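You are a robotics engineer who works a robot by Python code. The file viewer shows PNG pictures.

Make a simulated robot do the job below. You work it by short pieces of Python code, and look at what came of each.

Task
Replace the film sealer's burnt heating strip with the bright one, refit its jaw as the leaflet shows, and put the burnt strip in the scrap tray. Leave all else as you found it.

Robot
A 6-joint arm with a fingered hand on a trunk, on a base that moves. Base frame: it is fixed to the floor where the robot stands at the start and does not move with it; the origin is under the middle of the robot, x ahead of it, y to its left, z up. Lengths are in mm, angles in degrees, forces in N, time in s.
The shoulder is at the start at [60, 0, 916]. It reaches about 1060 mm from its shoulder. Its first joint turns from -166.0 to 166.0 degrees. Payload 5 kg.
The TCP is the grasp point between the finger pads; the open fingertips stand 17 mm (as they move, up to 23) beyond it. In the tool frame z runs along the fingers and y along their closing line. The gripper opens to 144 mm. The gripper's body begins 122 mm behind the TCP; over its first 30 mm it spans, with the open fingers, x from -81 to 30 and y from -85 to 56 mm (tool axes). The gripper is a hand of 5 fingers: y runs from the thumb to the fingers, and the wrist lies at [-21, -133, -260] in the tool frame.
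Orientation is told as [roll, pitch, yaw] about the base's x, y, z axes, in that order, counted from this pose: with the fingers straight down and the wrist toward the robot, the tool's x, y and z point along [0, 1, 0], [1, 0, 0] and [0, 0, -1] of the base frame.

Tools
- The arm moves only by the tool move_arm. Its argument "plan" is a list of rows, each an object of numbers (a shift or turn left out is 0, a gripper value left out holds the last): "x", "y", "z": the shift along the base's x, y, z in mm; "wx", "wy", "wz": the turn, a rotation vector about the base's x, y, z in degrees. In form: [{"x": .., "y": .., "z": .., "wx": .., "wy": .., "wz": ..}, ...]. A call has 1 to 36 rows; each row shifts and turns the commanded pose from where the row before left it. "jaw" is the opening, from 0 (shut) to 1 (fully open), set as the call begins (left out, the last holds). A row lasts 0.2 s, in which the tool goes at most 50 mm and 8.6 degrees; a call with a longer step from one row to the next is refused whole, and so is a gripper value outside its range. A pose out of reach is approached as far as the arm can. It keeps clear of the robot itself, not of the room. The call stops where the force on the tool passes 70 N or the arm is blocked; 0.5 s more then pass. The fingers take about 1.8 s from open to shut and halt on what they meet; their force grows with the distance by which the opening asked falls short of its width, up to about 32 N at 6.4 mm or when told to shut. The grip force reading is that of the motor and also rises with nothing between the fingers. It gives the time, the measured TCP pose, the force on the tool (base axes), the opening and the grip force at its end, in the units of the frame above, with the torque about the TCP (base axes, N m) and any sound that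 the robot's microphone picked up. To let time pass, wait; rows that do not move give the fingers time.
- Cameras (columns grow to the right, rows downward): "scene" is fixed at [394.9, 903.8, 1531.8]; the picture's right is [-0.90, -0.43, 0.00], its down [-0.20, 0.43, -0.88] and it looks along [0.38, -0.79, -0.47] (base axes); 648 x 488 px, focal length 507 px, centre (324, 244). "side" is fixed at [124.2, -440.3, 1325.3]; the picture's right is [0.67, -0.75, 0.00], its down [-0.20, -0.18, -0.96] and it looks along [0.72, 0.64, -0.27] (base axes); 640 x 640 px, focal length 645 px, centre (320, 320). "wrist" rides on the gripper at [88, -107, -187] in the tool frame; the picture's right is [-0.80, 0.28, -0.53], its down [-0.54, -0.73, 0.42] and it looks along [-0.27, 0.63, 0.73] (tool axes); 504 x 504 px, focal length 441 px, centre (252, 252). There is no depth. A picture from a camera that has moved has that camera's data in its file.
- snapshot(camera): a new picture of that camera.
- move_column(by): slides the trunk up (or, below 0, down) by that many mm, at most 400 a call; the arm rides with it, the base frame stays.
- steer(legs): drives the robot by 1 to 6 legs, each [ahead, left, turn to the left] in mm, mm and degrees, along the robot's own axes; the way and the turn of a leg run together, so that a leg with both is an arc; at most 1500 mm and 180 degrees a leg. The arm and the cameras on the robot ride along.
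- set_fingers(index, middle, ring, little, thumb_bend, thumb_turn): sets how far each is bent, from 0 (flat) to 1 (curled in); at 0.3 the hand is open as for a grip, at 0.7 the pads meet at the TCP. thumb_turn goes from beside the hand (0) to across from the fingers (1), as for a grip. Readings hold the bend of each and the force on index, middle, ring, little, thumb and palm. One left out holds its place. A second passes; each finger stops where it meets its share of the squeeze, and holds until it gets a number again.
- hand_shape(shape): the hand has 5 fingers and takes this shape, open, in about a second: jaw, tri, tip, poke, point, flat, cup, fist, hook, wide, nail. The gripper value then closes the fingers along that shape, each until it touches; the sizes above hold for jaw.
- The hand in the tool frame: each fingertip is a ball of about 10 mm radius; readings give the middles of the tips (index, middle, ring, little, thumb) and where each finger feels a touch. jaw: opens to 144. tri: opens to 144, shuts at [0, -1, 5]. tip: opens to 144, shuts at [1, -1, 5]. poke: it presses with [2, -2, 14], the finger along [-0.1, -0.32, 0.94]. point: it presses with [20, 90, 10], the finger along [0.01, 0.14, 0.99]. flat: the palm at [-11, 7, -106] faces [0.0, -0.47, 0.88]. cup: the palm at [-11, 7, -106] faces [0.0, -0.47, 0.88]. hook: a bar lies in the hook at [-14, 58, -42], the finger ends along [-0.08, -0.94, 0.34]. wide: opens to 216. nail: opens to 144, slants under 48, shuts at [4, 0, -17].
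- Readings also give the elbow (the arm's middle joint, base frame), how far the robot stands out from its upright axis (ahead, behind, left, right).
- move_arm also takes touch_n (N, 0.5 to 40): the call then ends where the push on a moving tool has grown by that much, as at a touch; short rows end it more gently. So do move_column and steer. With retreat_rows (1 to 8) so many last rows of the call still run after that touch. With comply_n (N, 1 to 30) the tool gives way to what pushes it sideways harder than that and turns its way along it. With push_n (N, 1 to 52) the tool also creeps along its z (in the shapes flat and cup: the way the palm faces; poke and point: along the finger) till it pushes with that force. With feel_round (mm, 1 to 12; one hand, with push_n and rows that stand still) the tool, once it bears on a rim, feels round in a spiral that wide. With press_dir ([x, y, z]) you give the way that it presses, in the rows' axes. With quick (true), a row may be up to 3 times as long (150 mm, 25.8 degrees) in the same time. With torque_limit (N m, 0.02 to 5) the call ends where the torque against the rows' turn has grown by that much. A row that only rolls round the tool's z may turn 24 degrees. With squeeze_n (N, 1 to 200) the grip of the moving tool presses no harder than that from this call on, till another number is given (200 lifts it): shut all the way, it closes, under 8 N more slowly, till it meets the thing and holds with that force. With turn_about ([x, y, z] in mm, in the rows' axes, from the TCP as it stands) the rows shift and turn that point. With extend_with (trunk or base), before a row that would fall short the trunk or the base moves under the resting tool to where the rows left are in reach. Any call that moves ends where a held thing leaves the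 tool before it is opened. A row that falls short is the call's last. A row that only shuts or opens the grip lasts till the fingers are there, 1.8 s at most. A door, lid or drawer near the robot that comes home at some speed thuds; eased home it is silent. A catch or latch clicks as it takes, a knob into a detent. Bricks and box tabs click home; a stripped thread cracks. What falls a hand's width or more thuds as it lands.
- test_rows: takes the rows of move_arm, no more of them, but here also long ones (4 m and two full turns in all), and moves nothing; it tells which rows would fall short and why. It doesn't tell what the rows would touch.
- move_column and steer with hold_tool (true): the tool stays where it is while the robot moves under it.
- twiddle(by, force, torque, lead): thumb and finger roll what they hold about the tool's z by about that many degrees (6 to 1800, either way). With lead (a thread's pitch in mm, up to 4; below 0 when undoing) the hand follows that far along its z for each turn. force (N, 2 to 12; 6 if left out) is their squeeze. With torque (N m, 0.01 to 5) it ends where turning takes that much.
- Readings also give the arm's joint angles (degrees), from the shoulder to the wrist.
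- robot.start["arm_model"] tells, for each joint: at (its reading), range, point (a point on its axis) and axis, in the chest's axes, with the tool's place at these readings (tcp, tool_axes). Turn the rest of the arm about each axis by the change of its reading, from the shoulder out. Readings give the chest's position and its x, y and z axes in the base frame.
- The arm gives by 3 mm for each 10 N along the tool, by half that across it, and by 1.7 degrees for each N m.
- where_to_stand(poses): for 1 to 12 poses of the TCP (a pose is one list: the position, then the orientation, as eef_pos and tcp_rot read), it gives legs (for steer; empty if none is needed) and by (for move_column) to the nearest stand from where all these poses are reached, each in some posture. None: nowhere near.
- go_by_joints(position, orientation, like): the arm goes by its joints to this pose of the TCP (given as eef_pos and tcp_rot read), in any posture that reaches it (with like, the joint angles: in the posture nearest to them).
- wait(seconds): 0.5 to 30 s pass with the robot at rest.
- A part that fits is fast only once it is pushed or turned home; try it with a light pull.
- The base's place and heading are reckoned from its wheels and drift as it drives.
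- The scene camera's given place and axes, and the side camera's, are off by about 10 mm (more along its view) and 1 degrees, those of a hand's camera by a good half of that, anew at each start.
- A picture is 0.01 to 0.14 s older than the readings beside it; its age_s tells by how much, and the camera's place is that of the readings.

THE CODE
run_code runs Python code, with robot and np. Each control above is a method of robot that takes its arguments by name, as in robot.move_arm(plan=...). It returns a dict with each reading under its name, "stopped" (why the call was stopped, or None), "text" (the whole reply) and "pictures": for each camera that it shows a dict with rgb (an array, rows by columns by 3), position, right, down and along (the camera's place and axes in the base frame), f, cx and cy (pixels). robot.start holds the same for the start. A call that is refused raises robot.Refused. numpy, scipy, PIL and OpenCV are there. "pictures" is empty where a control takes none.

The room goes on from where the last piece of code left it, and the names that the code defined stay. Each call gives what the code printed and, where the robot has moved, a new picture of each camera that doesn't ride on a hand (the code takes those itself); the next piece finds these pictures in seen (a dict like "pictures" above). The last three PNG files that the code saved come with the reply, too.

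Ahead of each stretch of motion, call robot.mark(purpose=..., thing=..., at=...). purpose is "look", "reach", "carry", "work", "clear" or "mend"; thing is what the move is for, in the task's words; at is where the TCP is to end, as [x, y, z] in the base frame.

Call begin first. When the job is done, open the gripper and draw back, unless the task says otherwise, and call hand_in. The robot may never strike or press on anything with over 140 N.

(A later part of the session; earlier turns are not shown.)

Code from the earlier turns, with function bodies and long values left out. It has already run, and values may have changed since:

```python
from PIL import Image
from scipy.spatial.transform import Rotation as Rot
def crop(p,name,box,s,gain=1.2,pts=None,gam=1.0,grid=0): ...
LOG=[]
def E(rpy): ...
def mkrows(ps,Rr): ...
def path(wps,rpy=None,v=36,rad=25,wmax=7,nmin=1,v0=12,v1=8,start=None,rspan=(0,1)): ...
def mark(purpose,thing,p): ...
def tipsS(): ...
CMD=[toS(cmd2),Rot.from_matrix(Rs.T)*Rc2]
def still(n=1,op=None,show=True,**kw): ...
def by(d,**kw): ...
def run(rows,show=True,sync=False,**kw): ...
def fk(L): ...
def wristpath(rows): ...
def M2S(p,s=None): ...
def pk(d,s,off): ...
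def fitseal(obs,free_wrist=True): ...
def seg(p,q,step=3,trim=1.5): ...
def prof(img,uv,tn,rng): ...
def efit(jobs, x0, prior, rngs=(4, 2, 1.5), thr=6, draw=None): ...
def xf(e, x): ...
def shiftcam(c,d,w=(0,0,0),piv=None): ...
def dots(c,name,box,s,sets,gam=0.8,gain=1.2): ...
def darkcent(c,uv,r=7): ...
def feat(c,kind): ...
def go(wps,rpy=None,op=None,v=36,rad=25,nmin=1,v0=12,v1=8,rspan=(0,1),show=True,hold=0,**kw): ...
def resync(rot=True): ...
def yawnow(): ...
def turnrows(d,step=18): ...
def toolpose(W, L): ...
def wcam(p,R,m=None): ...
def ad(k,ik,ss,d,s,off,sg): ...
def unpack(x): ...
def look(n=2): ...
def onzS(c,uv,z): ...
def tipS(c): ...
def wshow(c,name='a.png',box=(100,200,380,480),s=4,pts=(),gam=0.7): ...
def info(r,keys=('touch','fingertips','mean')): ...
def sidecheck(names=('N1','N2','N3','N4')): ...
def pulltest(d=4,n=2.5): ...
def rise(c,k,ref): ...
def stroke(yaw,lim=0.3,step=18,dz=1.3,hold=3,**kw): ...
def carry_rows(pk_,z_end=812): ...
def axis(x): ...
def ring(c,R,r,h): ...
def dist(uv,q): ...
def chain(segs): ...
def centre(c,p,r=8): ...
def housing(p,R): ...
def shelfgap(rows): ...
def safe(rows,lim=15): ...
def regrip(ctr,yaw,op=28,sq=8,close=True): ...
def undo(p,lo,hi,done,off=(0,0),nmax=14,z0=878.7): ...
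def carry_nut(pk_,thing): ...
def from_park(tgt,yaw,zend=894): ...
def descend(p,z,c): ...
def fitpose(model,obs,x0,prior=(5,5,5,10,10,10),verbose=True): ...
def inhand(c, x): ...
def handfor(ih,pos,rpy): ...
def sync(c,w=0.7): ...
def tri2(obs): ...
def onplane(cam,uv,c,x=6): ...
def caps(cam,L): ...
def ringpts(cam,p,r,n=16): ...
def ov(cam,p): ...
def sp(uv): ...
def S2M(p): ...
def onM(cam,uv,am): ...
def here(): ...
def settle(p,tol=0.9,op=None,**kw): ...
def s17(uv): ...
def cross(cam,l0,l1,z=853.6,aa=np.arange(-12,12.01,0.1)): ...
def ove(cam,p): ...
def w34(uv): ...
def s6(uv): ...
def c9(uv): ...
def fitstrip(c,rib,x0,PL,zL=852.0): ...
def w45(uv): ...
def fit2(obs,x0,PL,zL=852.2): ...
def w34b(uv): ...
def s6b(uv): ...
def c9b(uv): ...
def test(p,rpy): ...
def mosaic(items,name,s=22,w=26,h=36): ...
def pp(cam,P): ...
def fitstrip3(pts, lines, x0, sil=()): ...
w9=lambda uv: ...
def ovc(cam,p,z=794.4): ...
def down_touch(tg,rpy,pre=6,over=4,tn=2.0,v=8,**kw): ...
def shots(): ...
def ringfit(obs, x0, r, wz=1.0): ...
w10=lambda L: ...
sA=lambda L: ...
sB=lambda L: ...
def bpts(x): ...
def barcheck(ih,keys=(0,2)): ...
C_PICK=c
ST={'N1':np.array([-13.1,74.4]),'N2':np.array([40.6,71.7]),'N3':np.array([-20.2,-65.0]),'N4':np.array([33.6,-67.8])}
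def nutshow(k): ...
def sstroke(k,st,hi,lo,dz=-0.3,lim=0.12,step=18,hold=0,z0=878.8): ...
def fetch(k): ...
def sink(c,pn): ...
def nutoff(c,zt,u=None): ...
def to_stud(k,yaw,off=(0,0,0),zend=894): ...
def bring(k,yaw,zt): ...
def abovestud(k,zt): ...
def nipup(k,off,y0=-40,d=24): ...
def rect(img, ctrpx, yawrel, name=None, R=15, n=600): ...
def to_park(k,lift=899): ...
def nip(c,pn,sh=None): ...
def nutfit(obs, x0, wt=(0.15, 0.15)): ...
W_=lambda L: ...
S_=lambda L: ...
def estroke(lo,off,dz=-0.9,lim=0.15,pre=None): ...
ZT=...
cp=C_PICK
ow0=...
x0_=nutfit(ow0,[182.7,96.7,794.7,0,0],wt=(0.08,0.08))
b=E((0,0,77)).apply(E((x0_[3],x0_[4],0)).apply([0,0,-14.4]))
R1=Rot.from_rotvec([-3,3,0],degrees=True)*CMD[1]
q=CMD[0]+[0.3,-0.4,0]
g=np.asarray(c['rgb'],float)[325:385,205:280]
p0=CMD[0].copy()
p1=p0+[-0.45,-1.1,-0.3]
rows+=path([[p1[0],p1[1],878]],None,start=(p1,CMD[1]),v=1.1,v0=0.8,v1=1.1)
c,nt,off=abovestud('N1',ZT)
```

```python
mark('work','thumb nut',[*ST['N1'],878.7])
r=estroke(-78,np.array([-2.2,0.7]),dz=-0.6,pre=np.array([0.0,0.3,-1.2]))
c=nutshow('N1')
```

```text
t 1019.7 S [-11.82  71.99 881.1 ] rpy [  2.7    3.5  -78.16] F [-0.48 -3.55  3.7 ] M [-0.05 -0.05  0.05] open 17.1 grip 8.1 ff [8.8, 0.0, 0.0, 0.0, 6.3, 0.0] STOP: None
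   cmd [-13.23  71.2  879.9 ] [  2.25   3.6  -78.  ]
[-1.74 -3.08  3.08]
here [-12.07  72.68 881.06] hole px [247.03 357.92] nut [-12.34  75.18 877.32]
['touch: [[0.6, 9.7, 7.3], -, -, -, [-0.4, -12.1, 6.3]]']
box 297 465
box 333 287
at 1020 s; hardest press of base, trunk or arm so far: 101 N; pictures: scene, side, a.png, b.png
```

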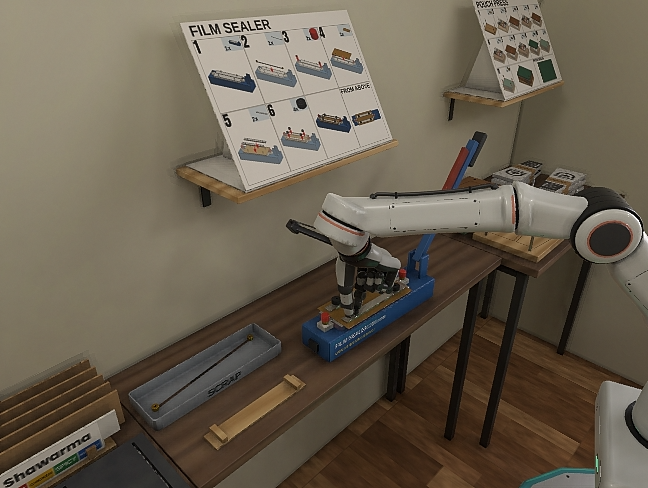

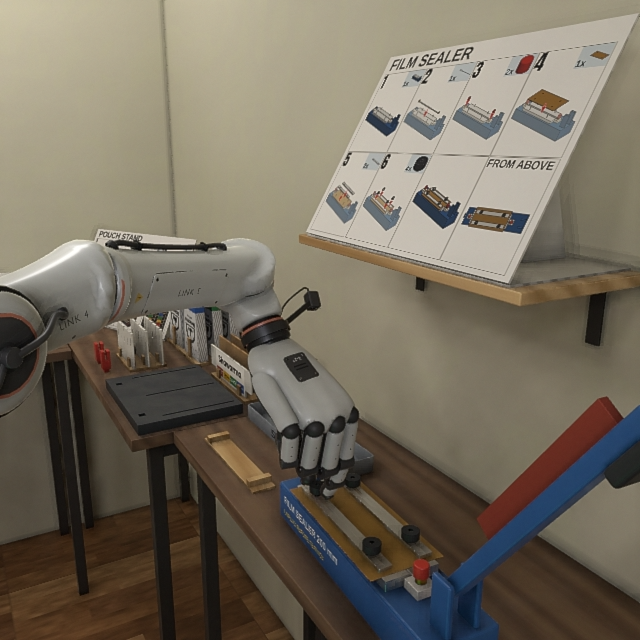

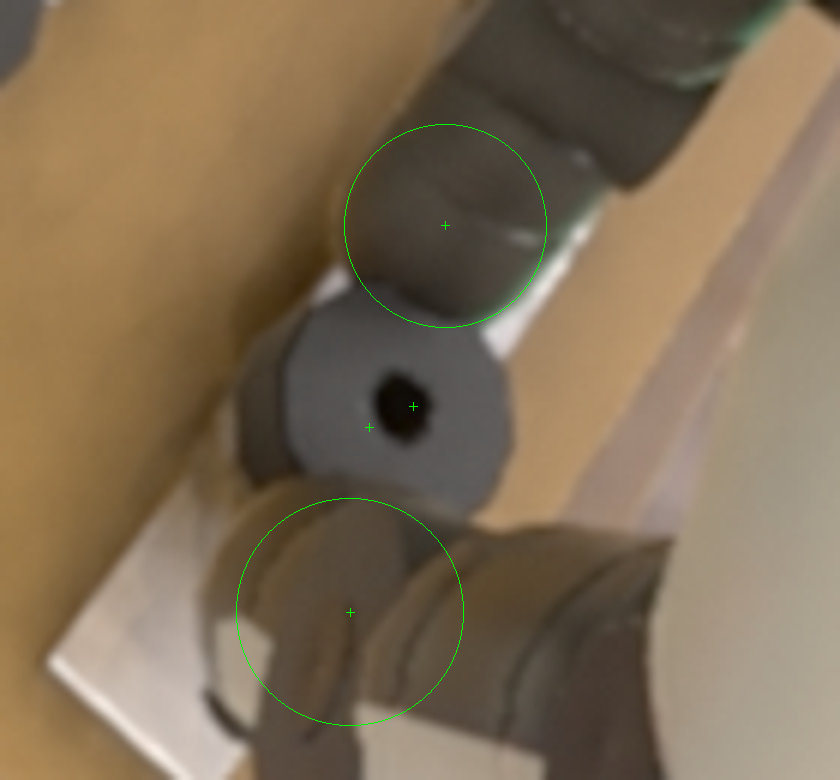

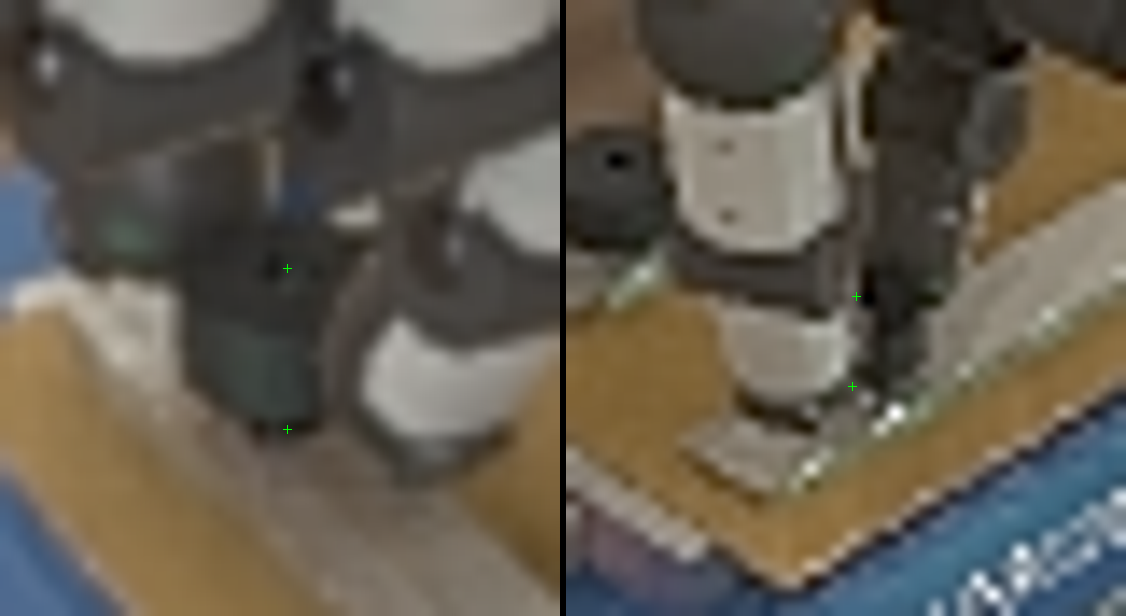

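```python
S1=dict(done=155,off=np.array([0.2,-0.2,-0.4]))
r,F=sstroke('N1',S1,78,-80,dz=1.7,hold=3)
if F[2]<-1.2 and not r['stopped']:
    for i in range(7):
        r,F=sstroke('N1',S1,78,-80,dz=-0.3)
        if r['stopped'] or max(r['finger forces'])<1 or np.hypot(*F[:2])>9: break
print(S1['done'],S1['off'])
c=nutshow('N1')
```

```text
centre err [-0.3  1.3] e [ 1.3 -0.4] z 879.0 want 879.6 done 155
  stroke: t 1027.7 p [-13.42  74.19 879.3 ] yaw -80.5 F [-0.11 -2.64 -2.43] Mz 0.07 open 17.6 [7.3, 4.8] None
centre err [0.7 1.3] e [ 0.7 -1.4] z 877.7 want 879.3 done 313.46488536272585
  stroke: t 1035.2 p [-13.19  73.85 878.6 ] yaw -80.5 F [ 0.17 -1.42 -0.3 ] Mz 0.0 open 17.9 [7.5, 6.5] None
centre err [-0.3  0.9] e [ 0.9 -0.6] z 879.5 want 879.0 done 471.9297707254517
  stroke: t 1044.3 p [-13.06  73.15 878.2 ] yaw -80.7 F [ 1.59 -1.25 -0.4 ] Mz 0.01 open 16.1 [8.6, 6.5] None
centre err [-0.1 -0.2] e [ 0.5 -0.8] z 878.1 want 878.8 done 630.5946560881775
  stroke: t 1053.2 p [-11.73  72.34 878.8 ] yaw -80.1 F [0.36 2.34 0.1 ] Mz -0.01 open 19.0 [5.9, 7.8] None
centre err [-0.1 -0.2] e [ 0.9 -0.4] z 878.8 want 878.8 done 788.6595414509034
  stroke: t 1061.7 p [-11.7   72.88 879.1 ] yaw -80.1 F [-0.2   1.83  1.1 ] Mz 0.05 open 16.9 [6.2, 7.6] None
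centre err [-0.1 -0.6] e [ 0.4 -0.1] z 879.0 want 878.8 done 946.7244268136292
  stroke: t 1070.2 p [-12.18  73.35 880.  ] yaw -80.5 F [-0.6  -0.42  0.2 ] Mz 0.01 open 14.1 [7.6, 7.1] None
centre err [ 0.4 -0.9] e [ 1.9 -0.8] z 879.7 want 878.8 done 1105.189312176355
  stroke: t 1078.6 p [-13.54  73.94 878.8 ] yaw -80.4 F [-1.97  1.44  2.2 ] Mz 0.04 open 17.8 [6.0, 7.4] None
centre err [-0.8 -0.1] e [ 1.6 -0.6] z 879.2 want 878.8 done 1263.554197539081
  stroke: t 1087.0 p [-12.62  73.72 877.7 ] yaw -80.2 F [-0.18 -1.65 -0.2 ] Mz 0.02 open 18.3 [7.4, 5.9] None
1421.719082901807 [ 0.45 -0.71 -0.04]
here [-12.65  74.24 878.02] hole px [247.79 356.15] nut [-12.61  75.32 874.64]
['touch: [[-0.8, 10.9, 5.9], -, -, -, [0.7, -10.8, 4.4]]']
box 297 465
box 333 287
at 1087 s; hardest press of base, trunk or arm so far: 101 N; pictures: scene, side, a.png, b.png
```

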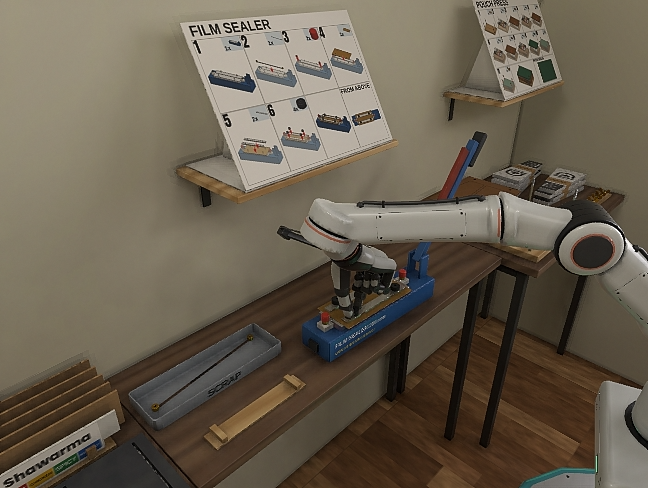

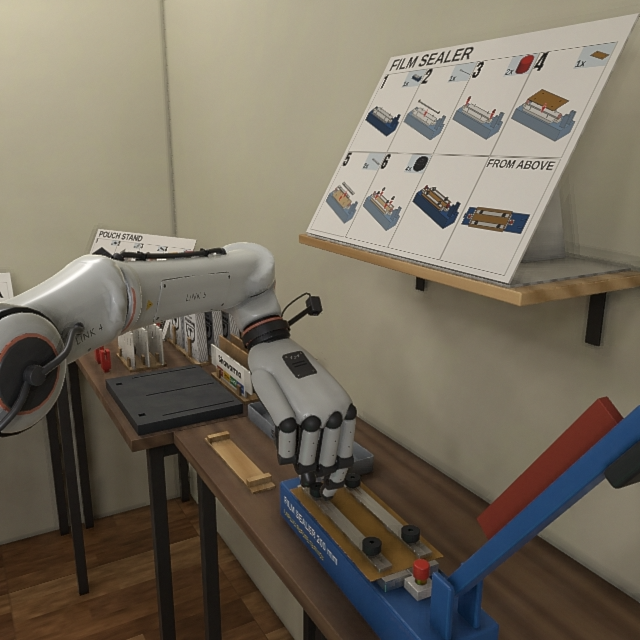

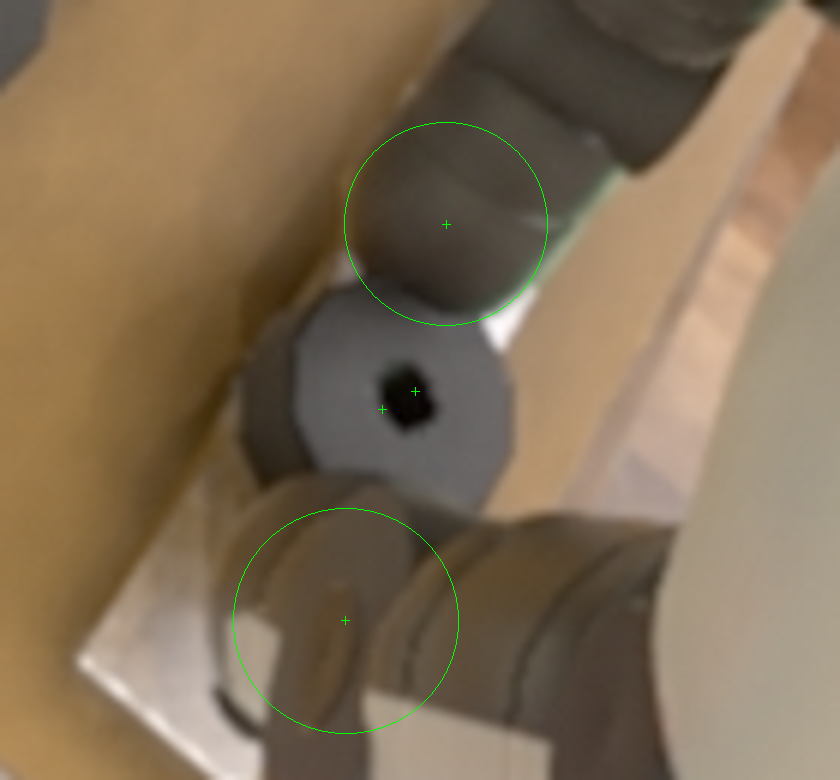

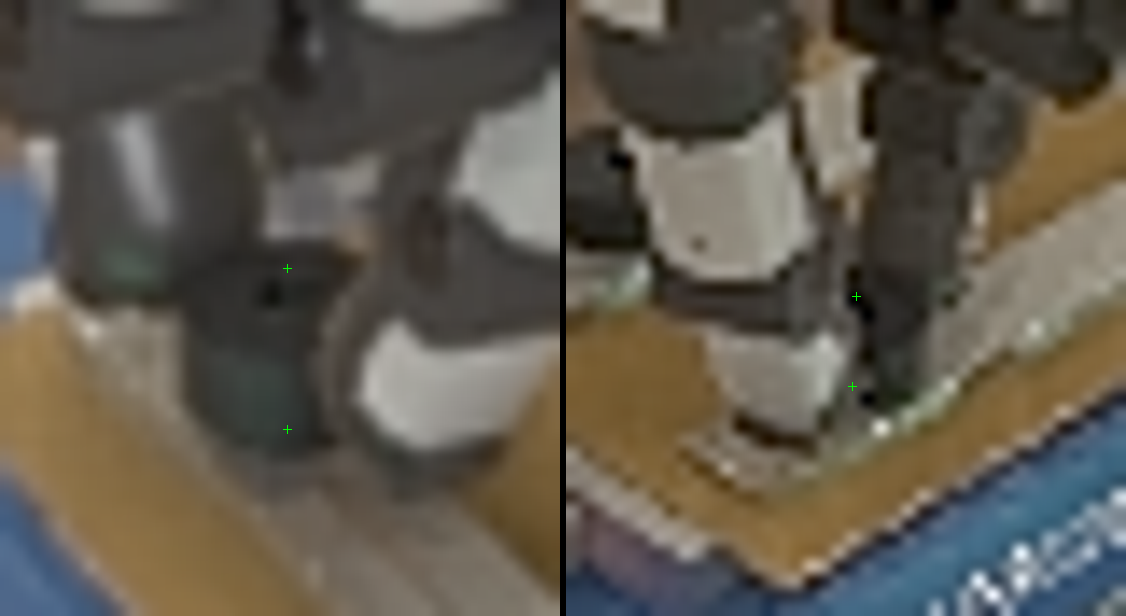

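```python
r,F=sstroke('N1',S1,78,-80,dz=-0.1,lim=0.11,step=13,hold=0)
print(S1['done'],r['moment'],CMD[1].as_euler('xyz',degrees=True));print(r['text'][-200:])
c=nutshow('N1')
```

```text
centre err [0.9 0.3] e [ 0.4 -0.2] z 879.9 want 878.8 done 1421.719082901807
  stroke: t 1095.9 p [-11.98  72.78 881.8 ] yaw -79.7 F [-0.21 -1.55  1.4 ] Mz 0.15 open 16.9 [7.7, 6.8] stopped in row 13: the torque grew by the amount asked; the commanded pose is now the measured one
1579.383968264533 [0.0, 0.0, 0.15] [  0.2    0.   -79.66]
0, -0.0008], [0.0015, 0.0008, 1.0]]
hardest press of base, trunk or arm so far: 101 N
stops so far: 2
stopped in row 13: the torque grew by the amount asked; the commanded pose is now the measured one
here [-11.69  73.59 881.73] hole px [245.17 359.48] nut [-11.    77.41 877.97]
['touch: [[-0.4, 10.6, 8.4], -, -, -, [0.3, -11.8, 7.4]]']
box 297 465
box 333 287
at 1096 s; hardest press of base, trunk or arm so far: 101 N; pictures: scene, side, a.png, b.png
```

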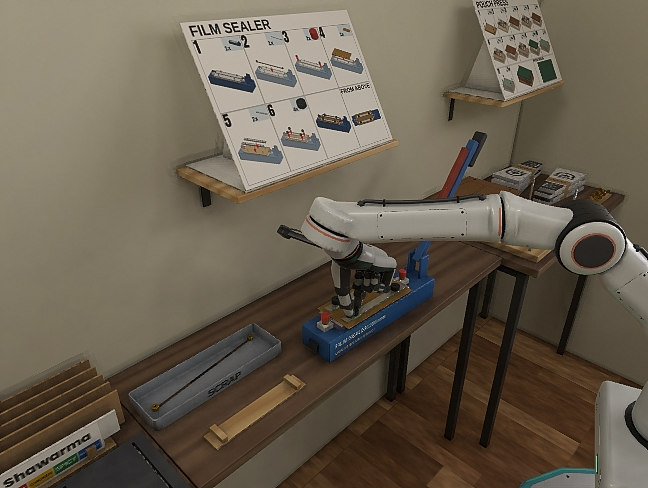

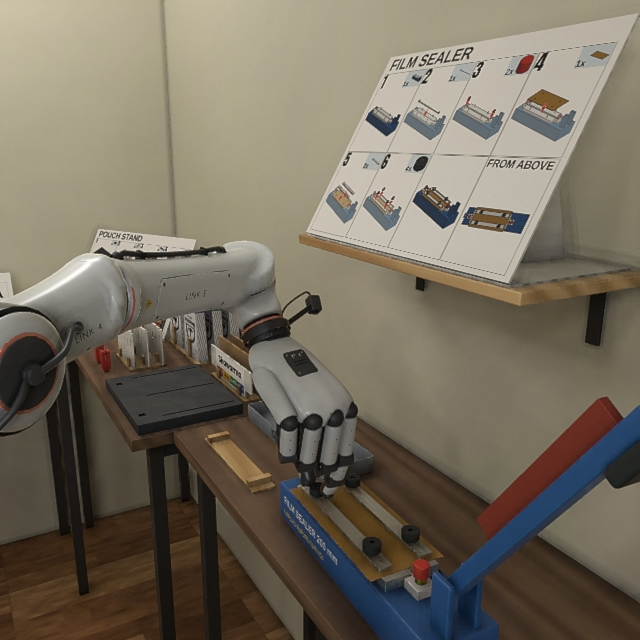

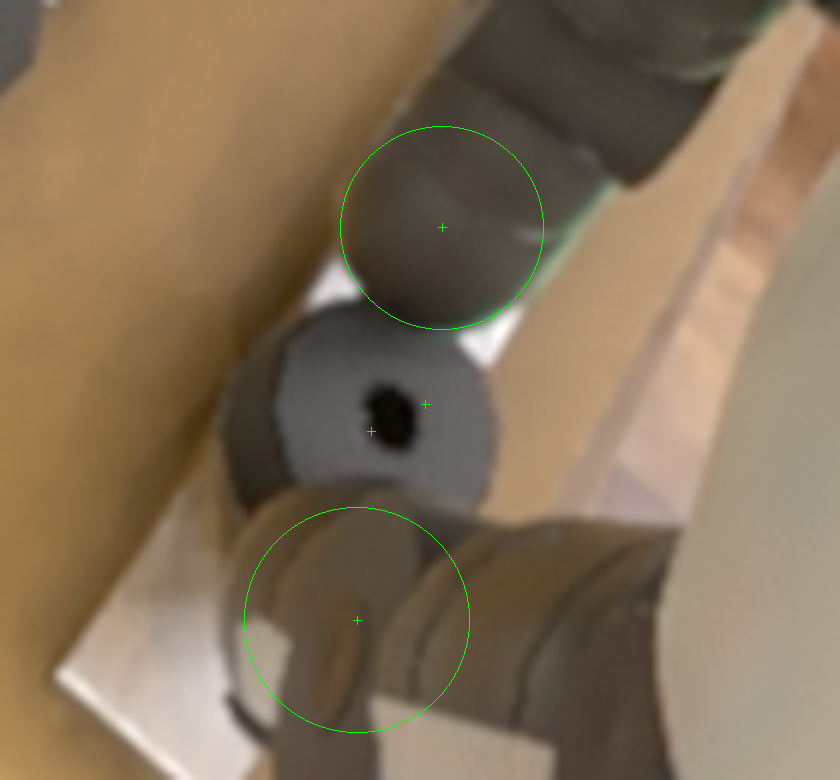

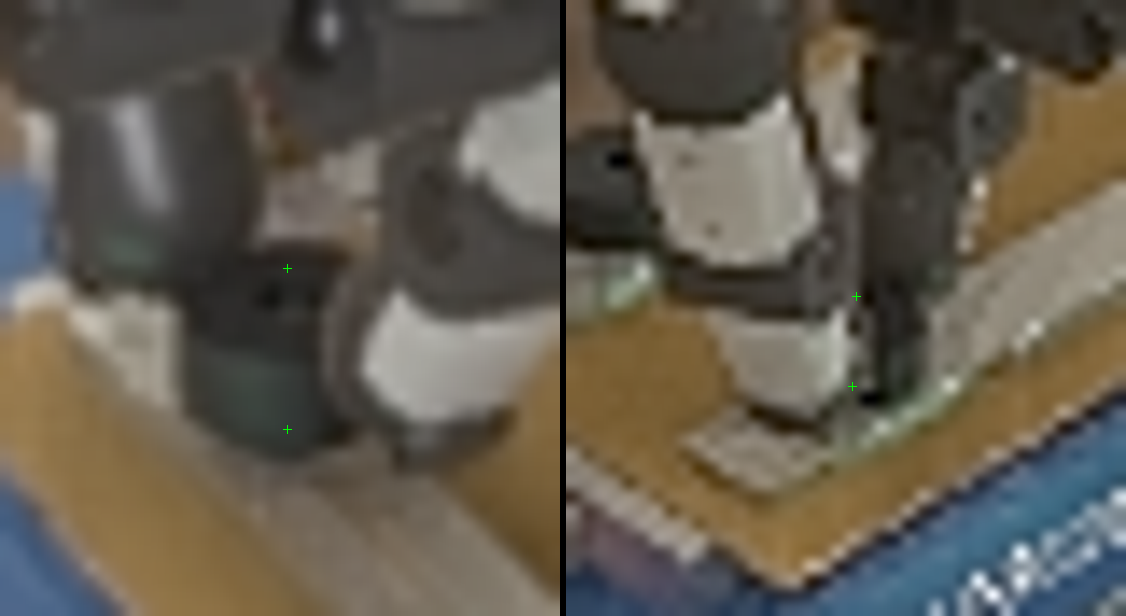

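```python
p=CMD[0].copy();end=[-150,45,985]
mark('clear','film sealer',end)
rows=[dict(x=0)]*2+chain([([[p[0],p[1],905],[p[0]-25,p[1],935]],[0,0,-62],dict(v0=8,v1=30,v=26,rad=14,wmax=8.3,rspan=(0.3,1)))])
print(shelfgap(rows).round(0))
r=run(safe(rows),jaw=34/144)
rows=path([end],(0,0,0),v=24,v0=12,v1=8,wmax=8.3,start=tuple(CMD));print(shelfgap(rows).round(0))
r=run(safe(rows),jaw=1.0)
c=look(3);sd,sc=shots()
crop(sd,'a.png',(265,430,505,640),4.4,gam=0.75);crop(sc,'b.png',(290,240,445,370),6.5,gam=0.75);crop(c,'c.png',(0,0,504,504),2,gam=0.85)
```

```text
[ 71.  71.  70.  70.  83. 106. 129.]
t 1098.6 S [-35.86  72.77 934.  ] rpy [  0.2    0.2  -62.16] F [ 0.76 -0.06 -0.1 ] M [ 0.02  0.01 -0.02] open 32.6 grip 0.1 ff [0.0, 0.0, 0.0, 0.0, 0.0, 0.1] STOP: None
   cmd [-36.98  72.78 935.  ] [  0.   0. -62.]
[140. 162. 184. 205. 224. 241. 256. 265. 269.]
t 1100.9 S [-150.49   45.5   983.5 ] rpy [ 0.    0.1  -0.16] F [ 0.32  0.   -0.4 ] M [-0.03 -0.01 -0.02] open 131.4 grip 0.1 ff [0.0, 0.0, 0.0, 0.0, 0.0, 0.0] STOP: None
   cmd [-150.   45.  985.] [0. 0. 0.]
at 1106 s; hardest press of base, trunk or arm so far: 101 N; pictures: scene, side, a.png, b.png, c.png
```

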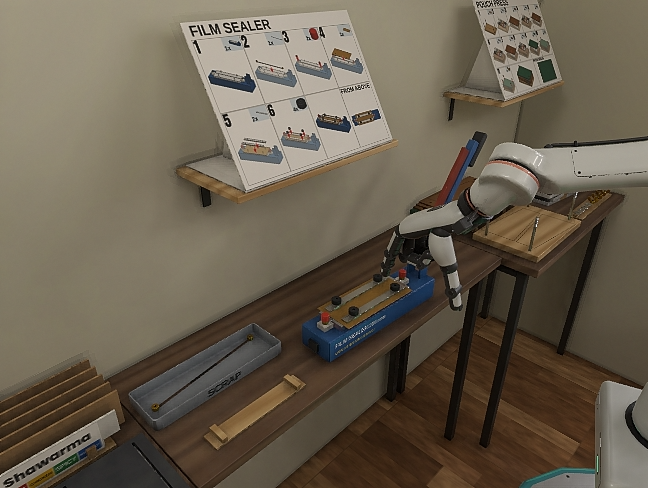

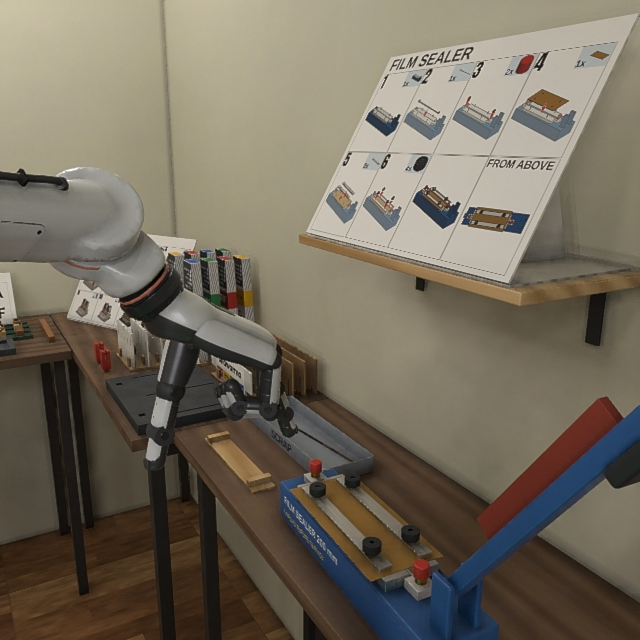

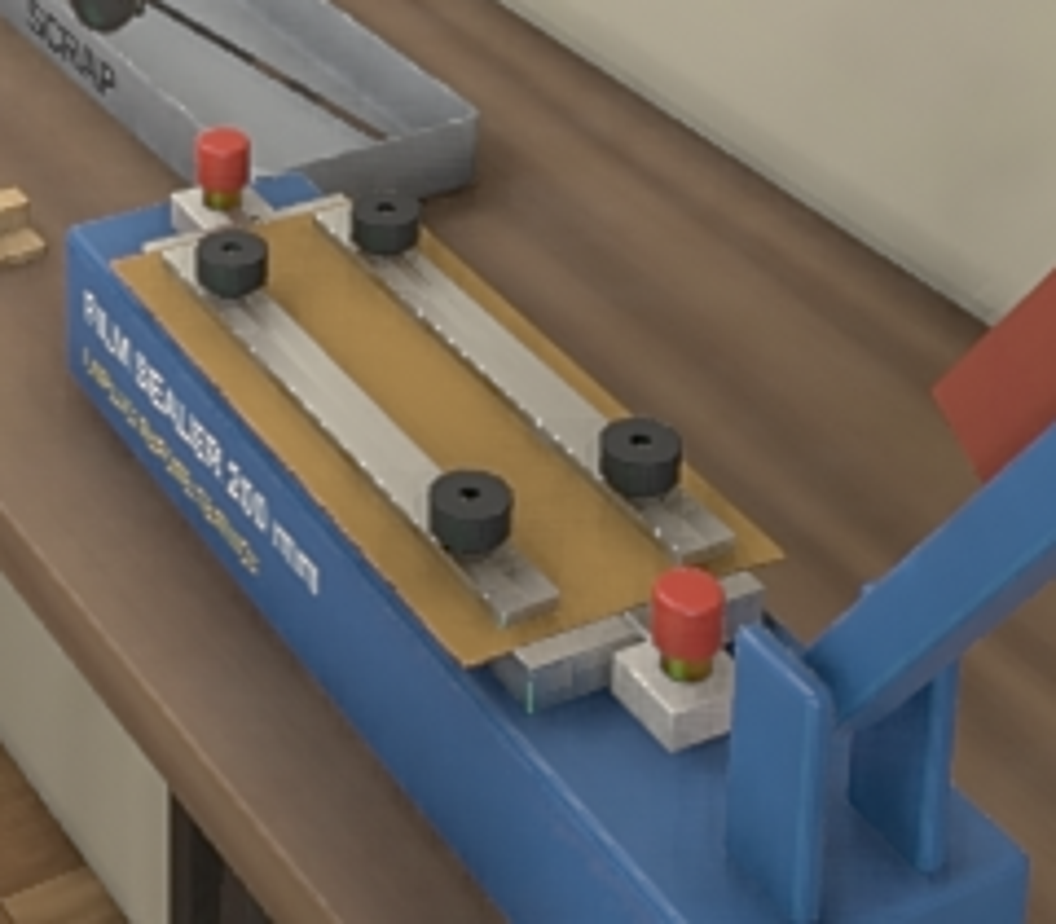

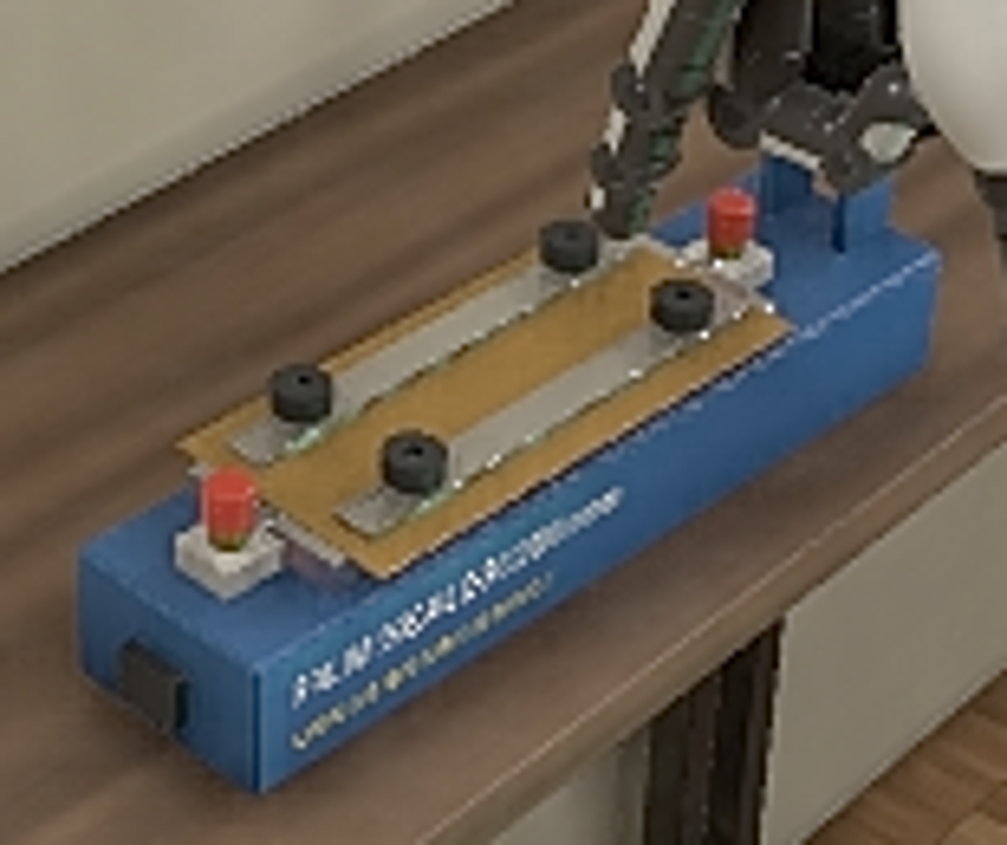

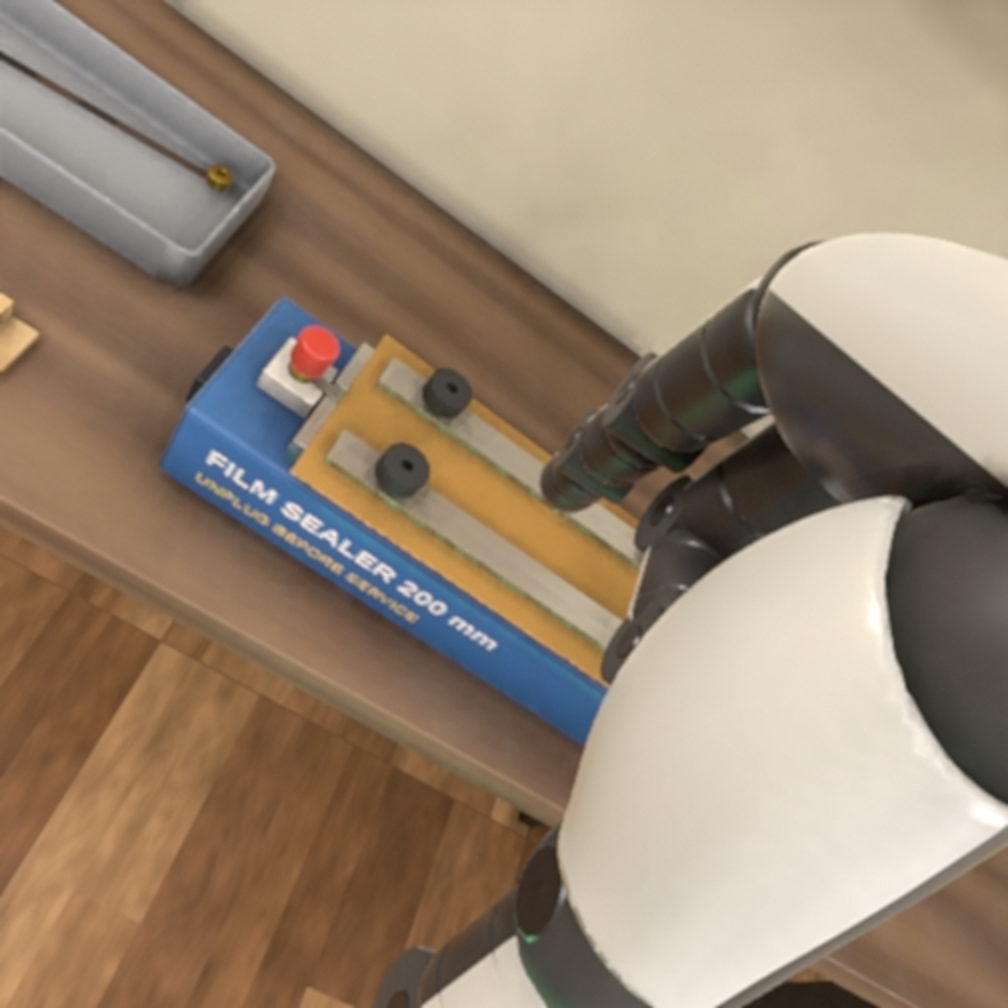

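```python
for k,us,uc in (('N1',(232,247),(415,452)),('N2',(385,208),(301,383)),('N3',(470,493),(682,296)),('N4',(641,440),(570,235))):
    a=darkcent(sd,np.array(us)/4.4+[265,430],3.5 and 4);b=np.array(uc)/6.5+[290,240]
    print(k,tri2([(sd,a),(sc,b)]))
st=robot.start['pictures']
def pair(p0,p1,box,s,name):
    a=crop(p0,None,box,s,gam=0.8);b=crop(p1,None,box,s,gam=0.8);M=Image.new('RGB',(a.width*2+6,a.height));M.paste(a,(0,0));M.paste(b,(a.width+6,0));M.save(name)
pair(st['side'],sd,(0,0,640,640),1.1,'a.png');pair(st['scene'],sc,(0,0,648,488),1.15,'b.png');pair(st['side'],sd,(275,445,465,630),3.8,'c.png')
print([ (l['t'],ln) for l in LOG for ln in l.get('text','').split('\n') if any(k in ln.lower() for k in ('crack','thud','heard','sound','leant'))][-20:])
```

```text
N1 (array([-13.2 ,  74.46, 873.62]), np.float64(0.197590187506421))
N2 (array([ 41.17,  71.95, 873.28]), np.float64(0.08183190188788103))
N3 (array([-20.  , -64.51, 873.05]), np.float64(0.018043124418397838))
N4 (array([ 33.88, -67.43, 873.2 ]), np.float64(0.10206692898685787))
[(45.8, 'the wrist leant on something, up to 117 N'), (48.5, 'the wrist leant on something, up to 65 N'), (49.6, 'the wrist leant on something, up to 88 N'), (52.5, 'the wrist leant on something, up to 23 N'), (507.2, 'heard: pop'), (522.3, 'heard: pop'), (601.5, 'heard: snap'), (618.9, 'heard: snap')]
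at 1106 s; hardest press of base, trunk or arm so far: 101 N; pictures: a.png, b.png, c.png
```

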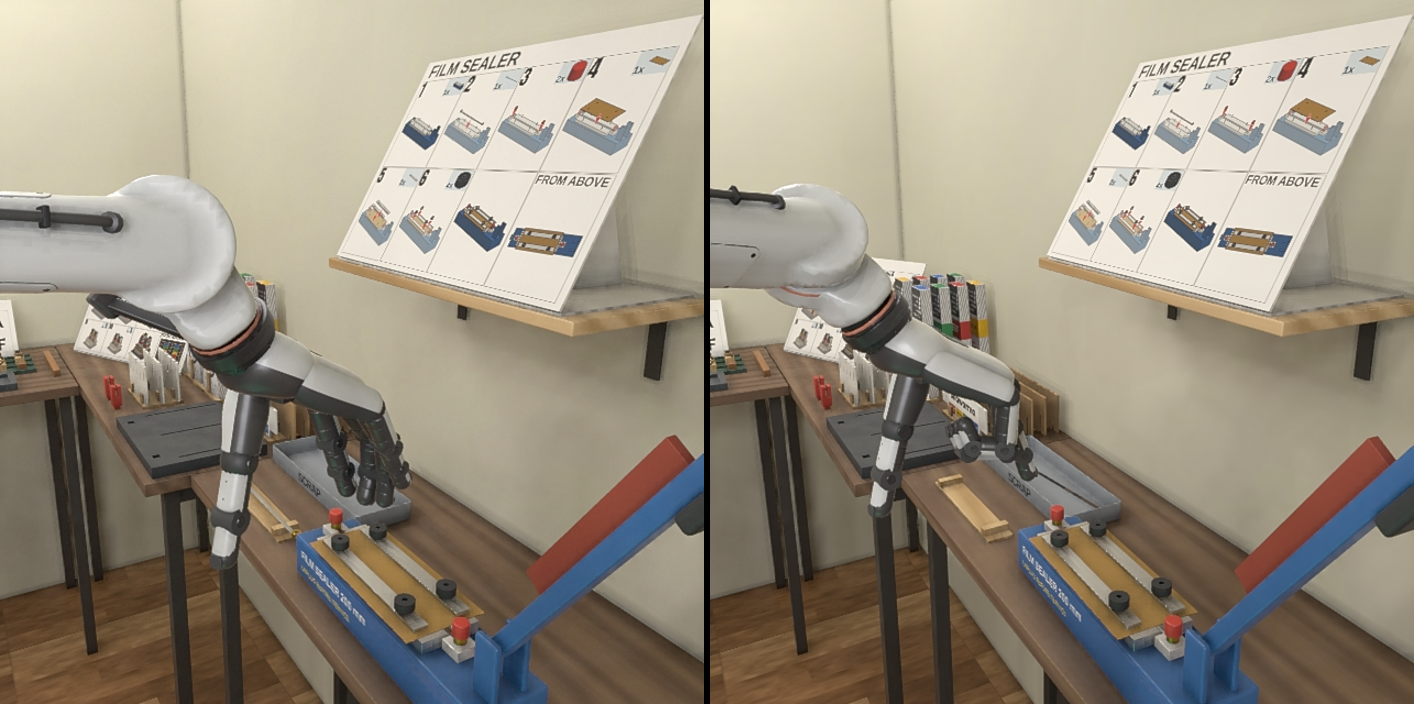

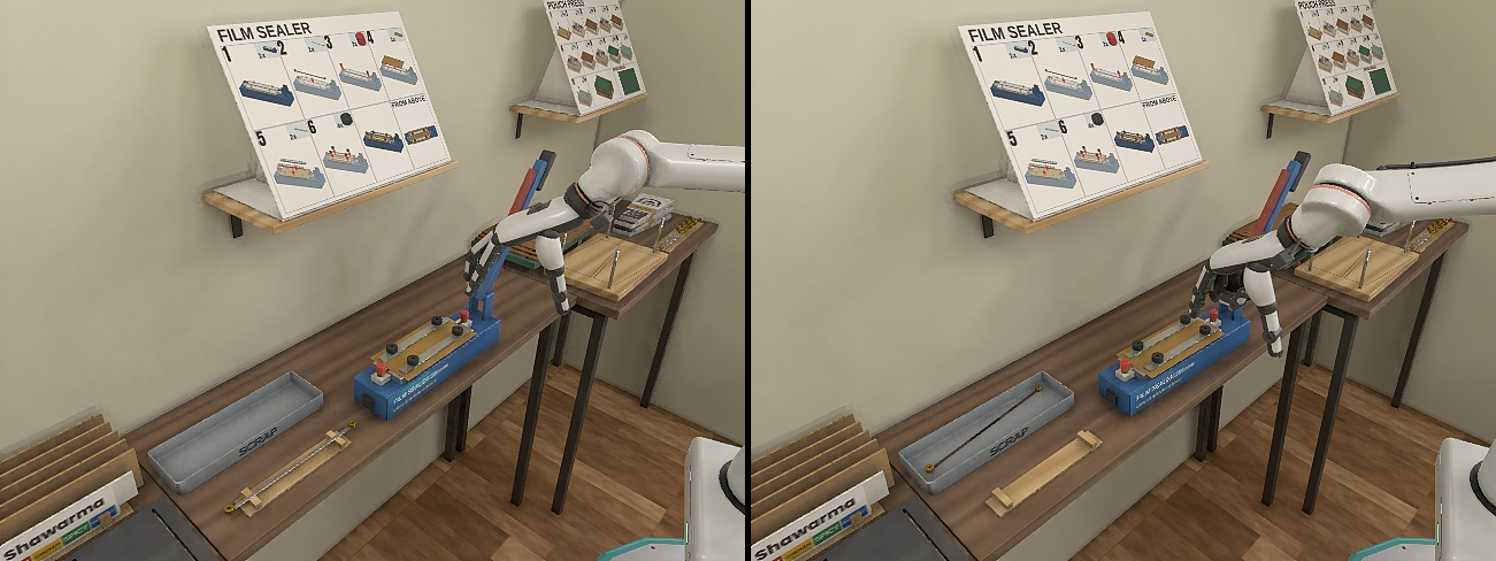

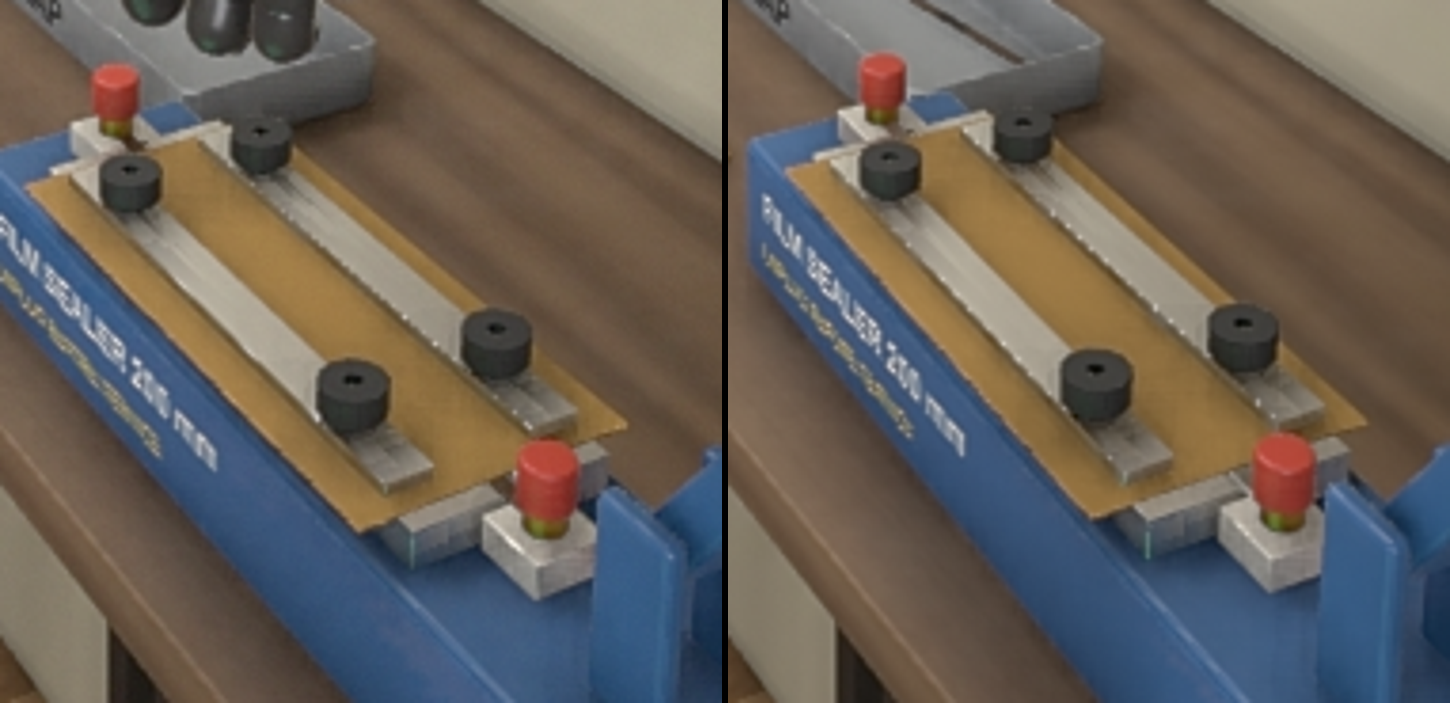

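Request:
hand_in()

```text
Handed in.
```

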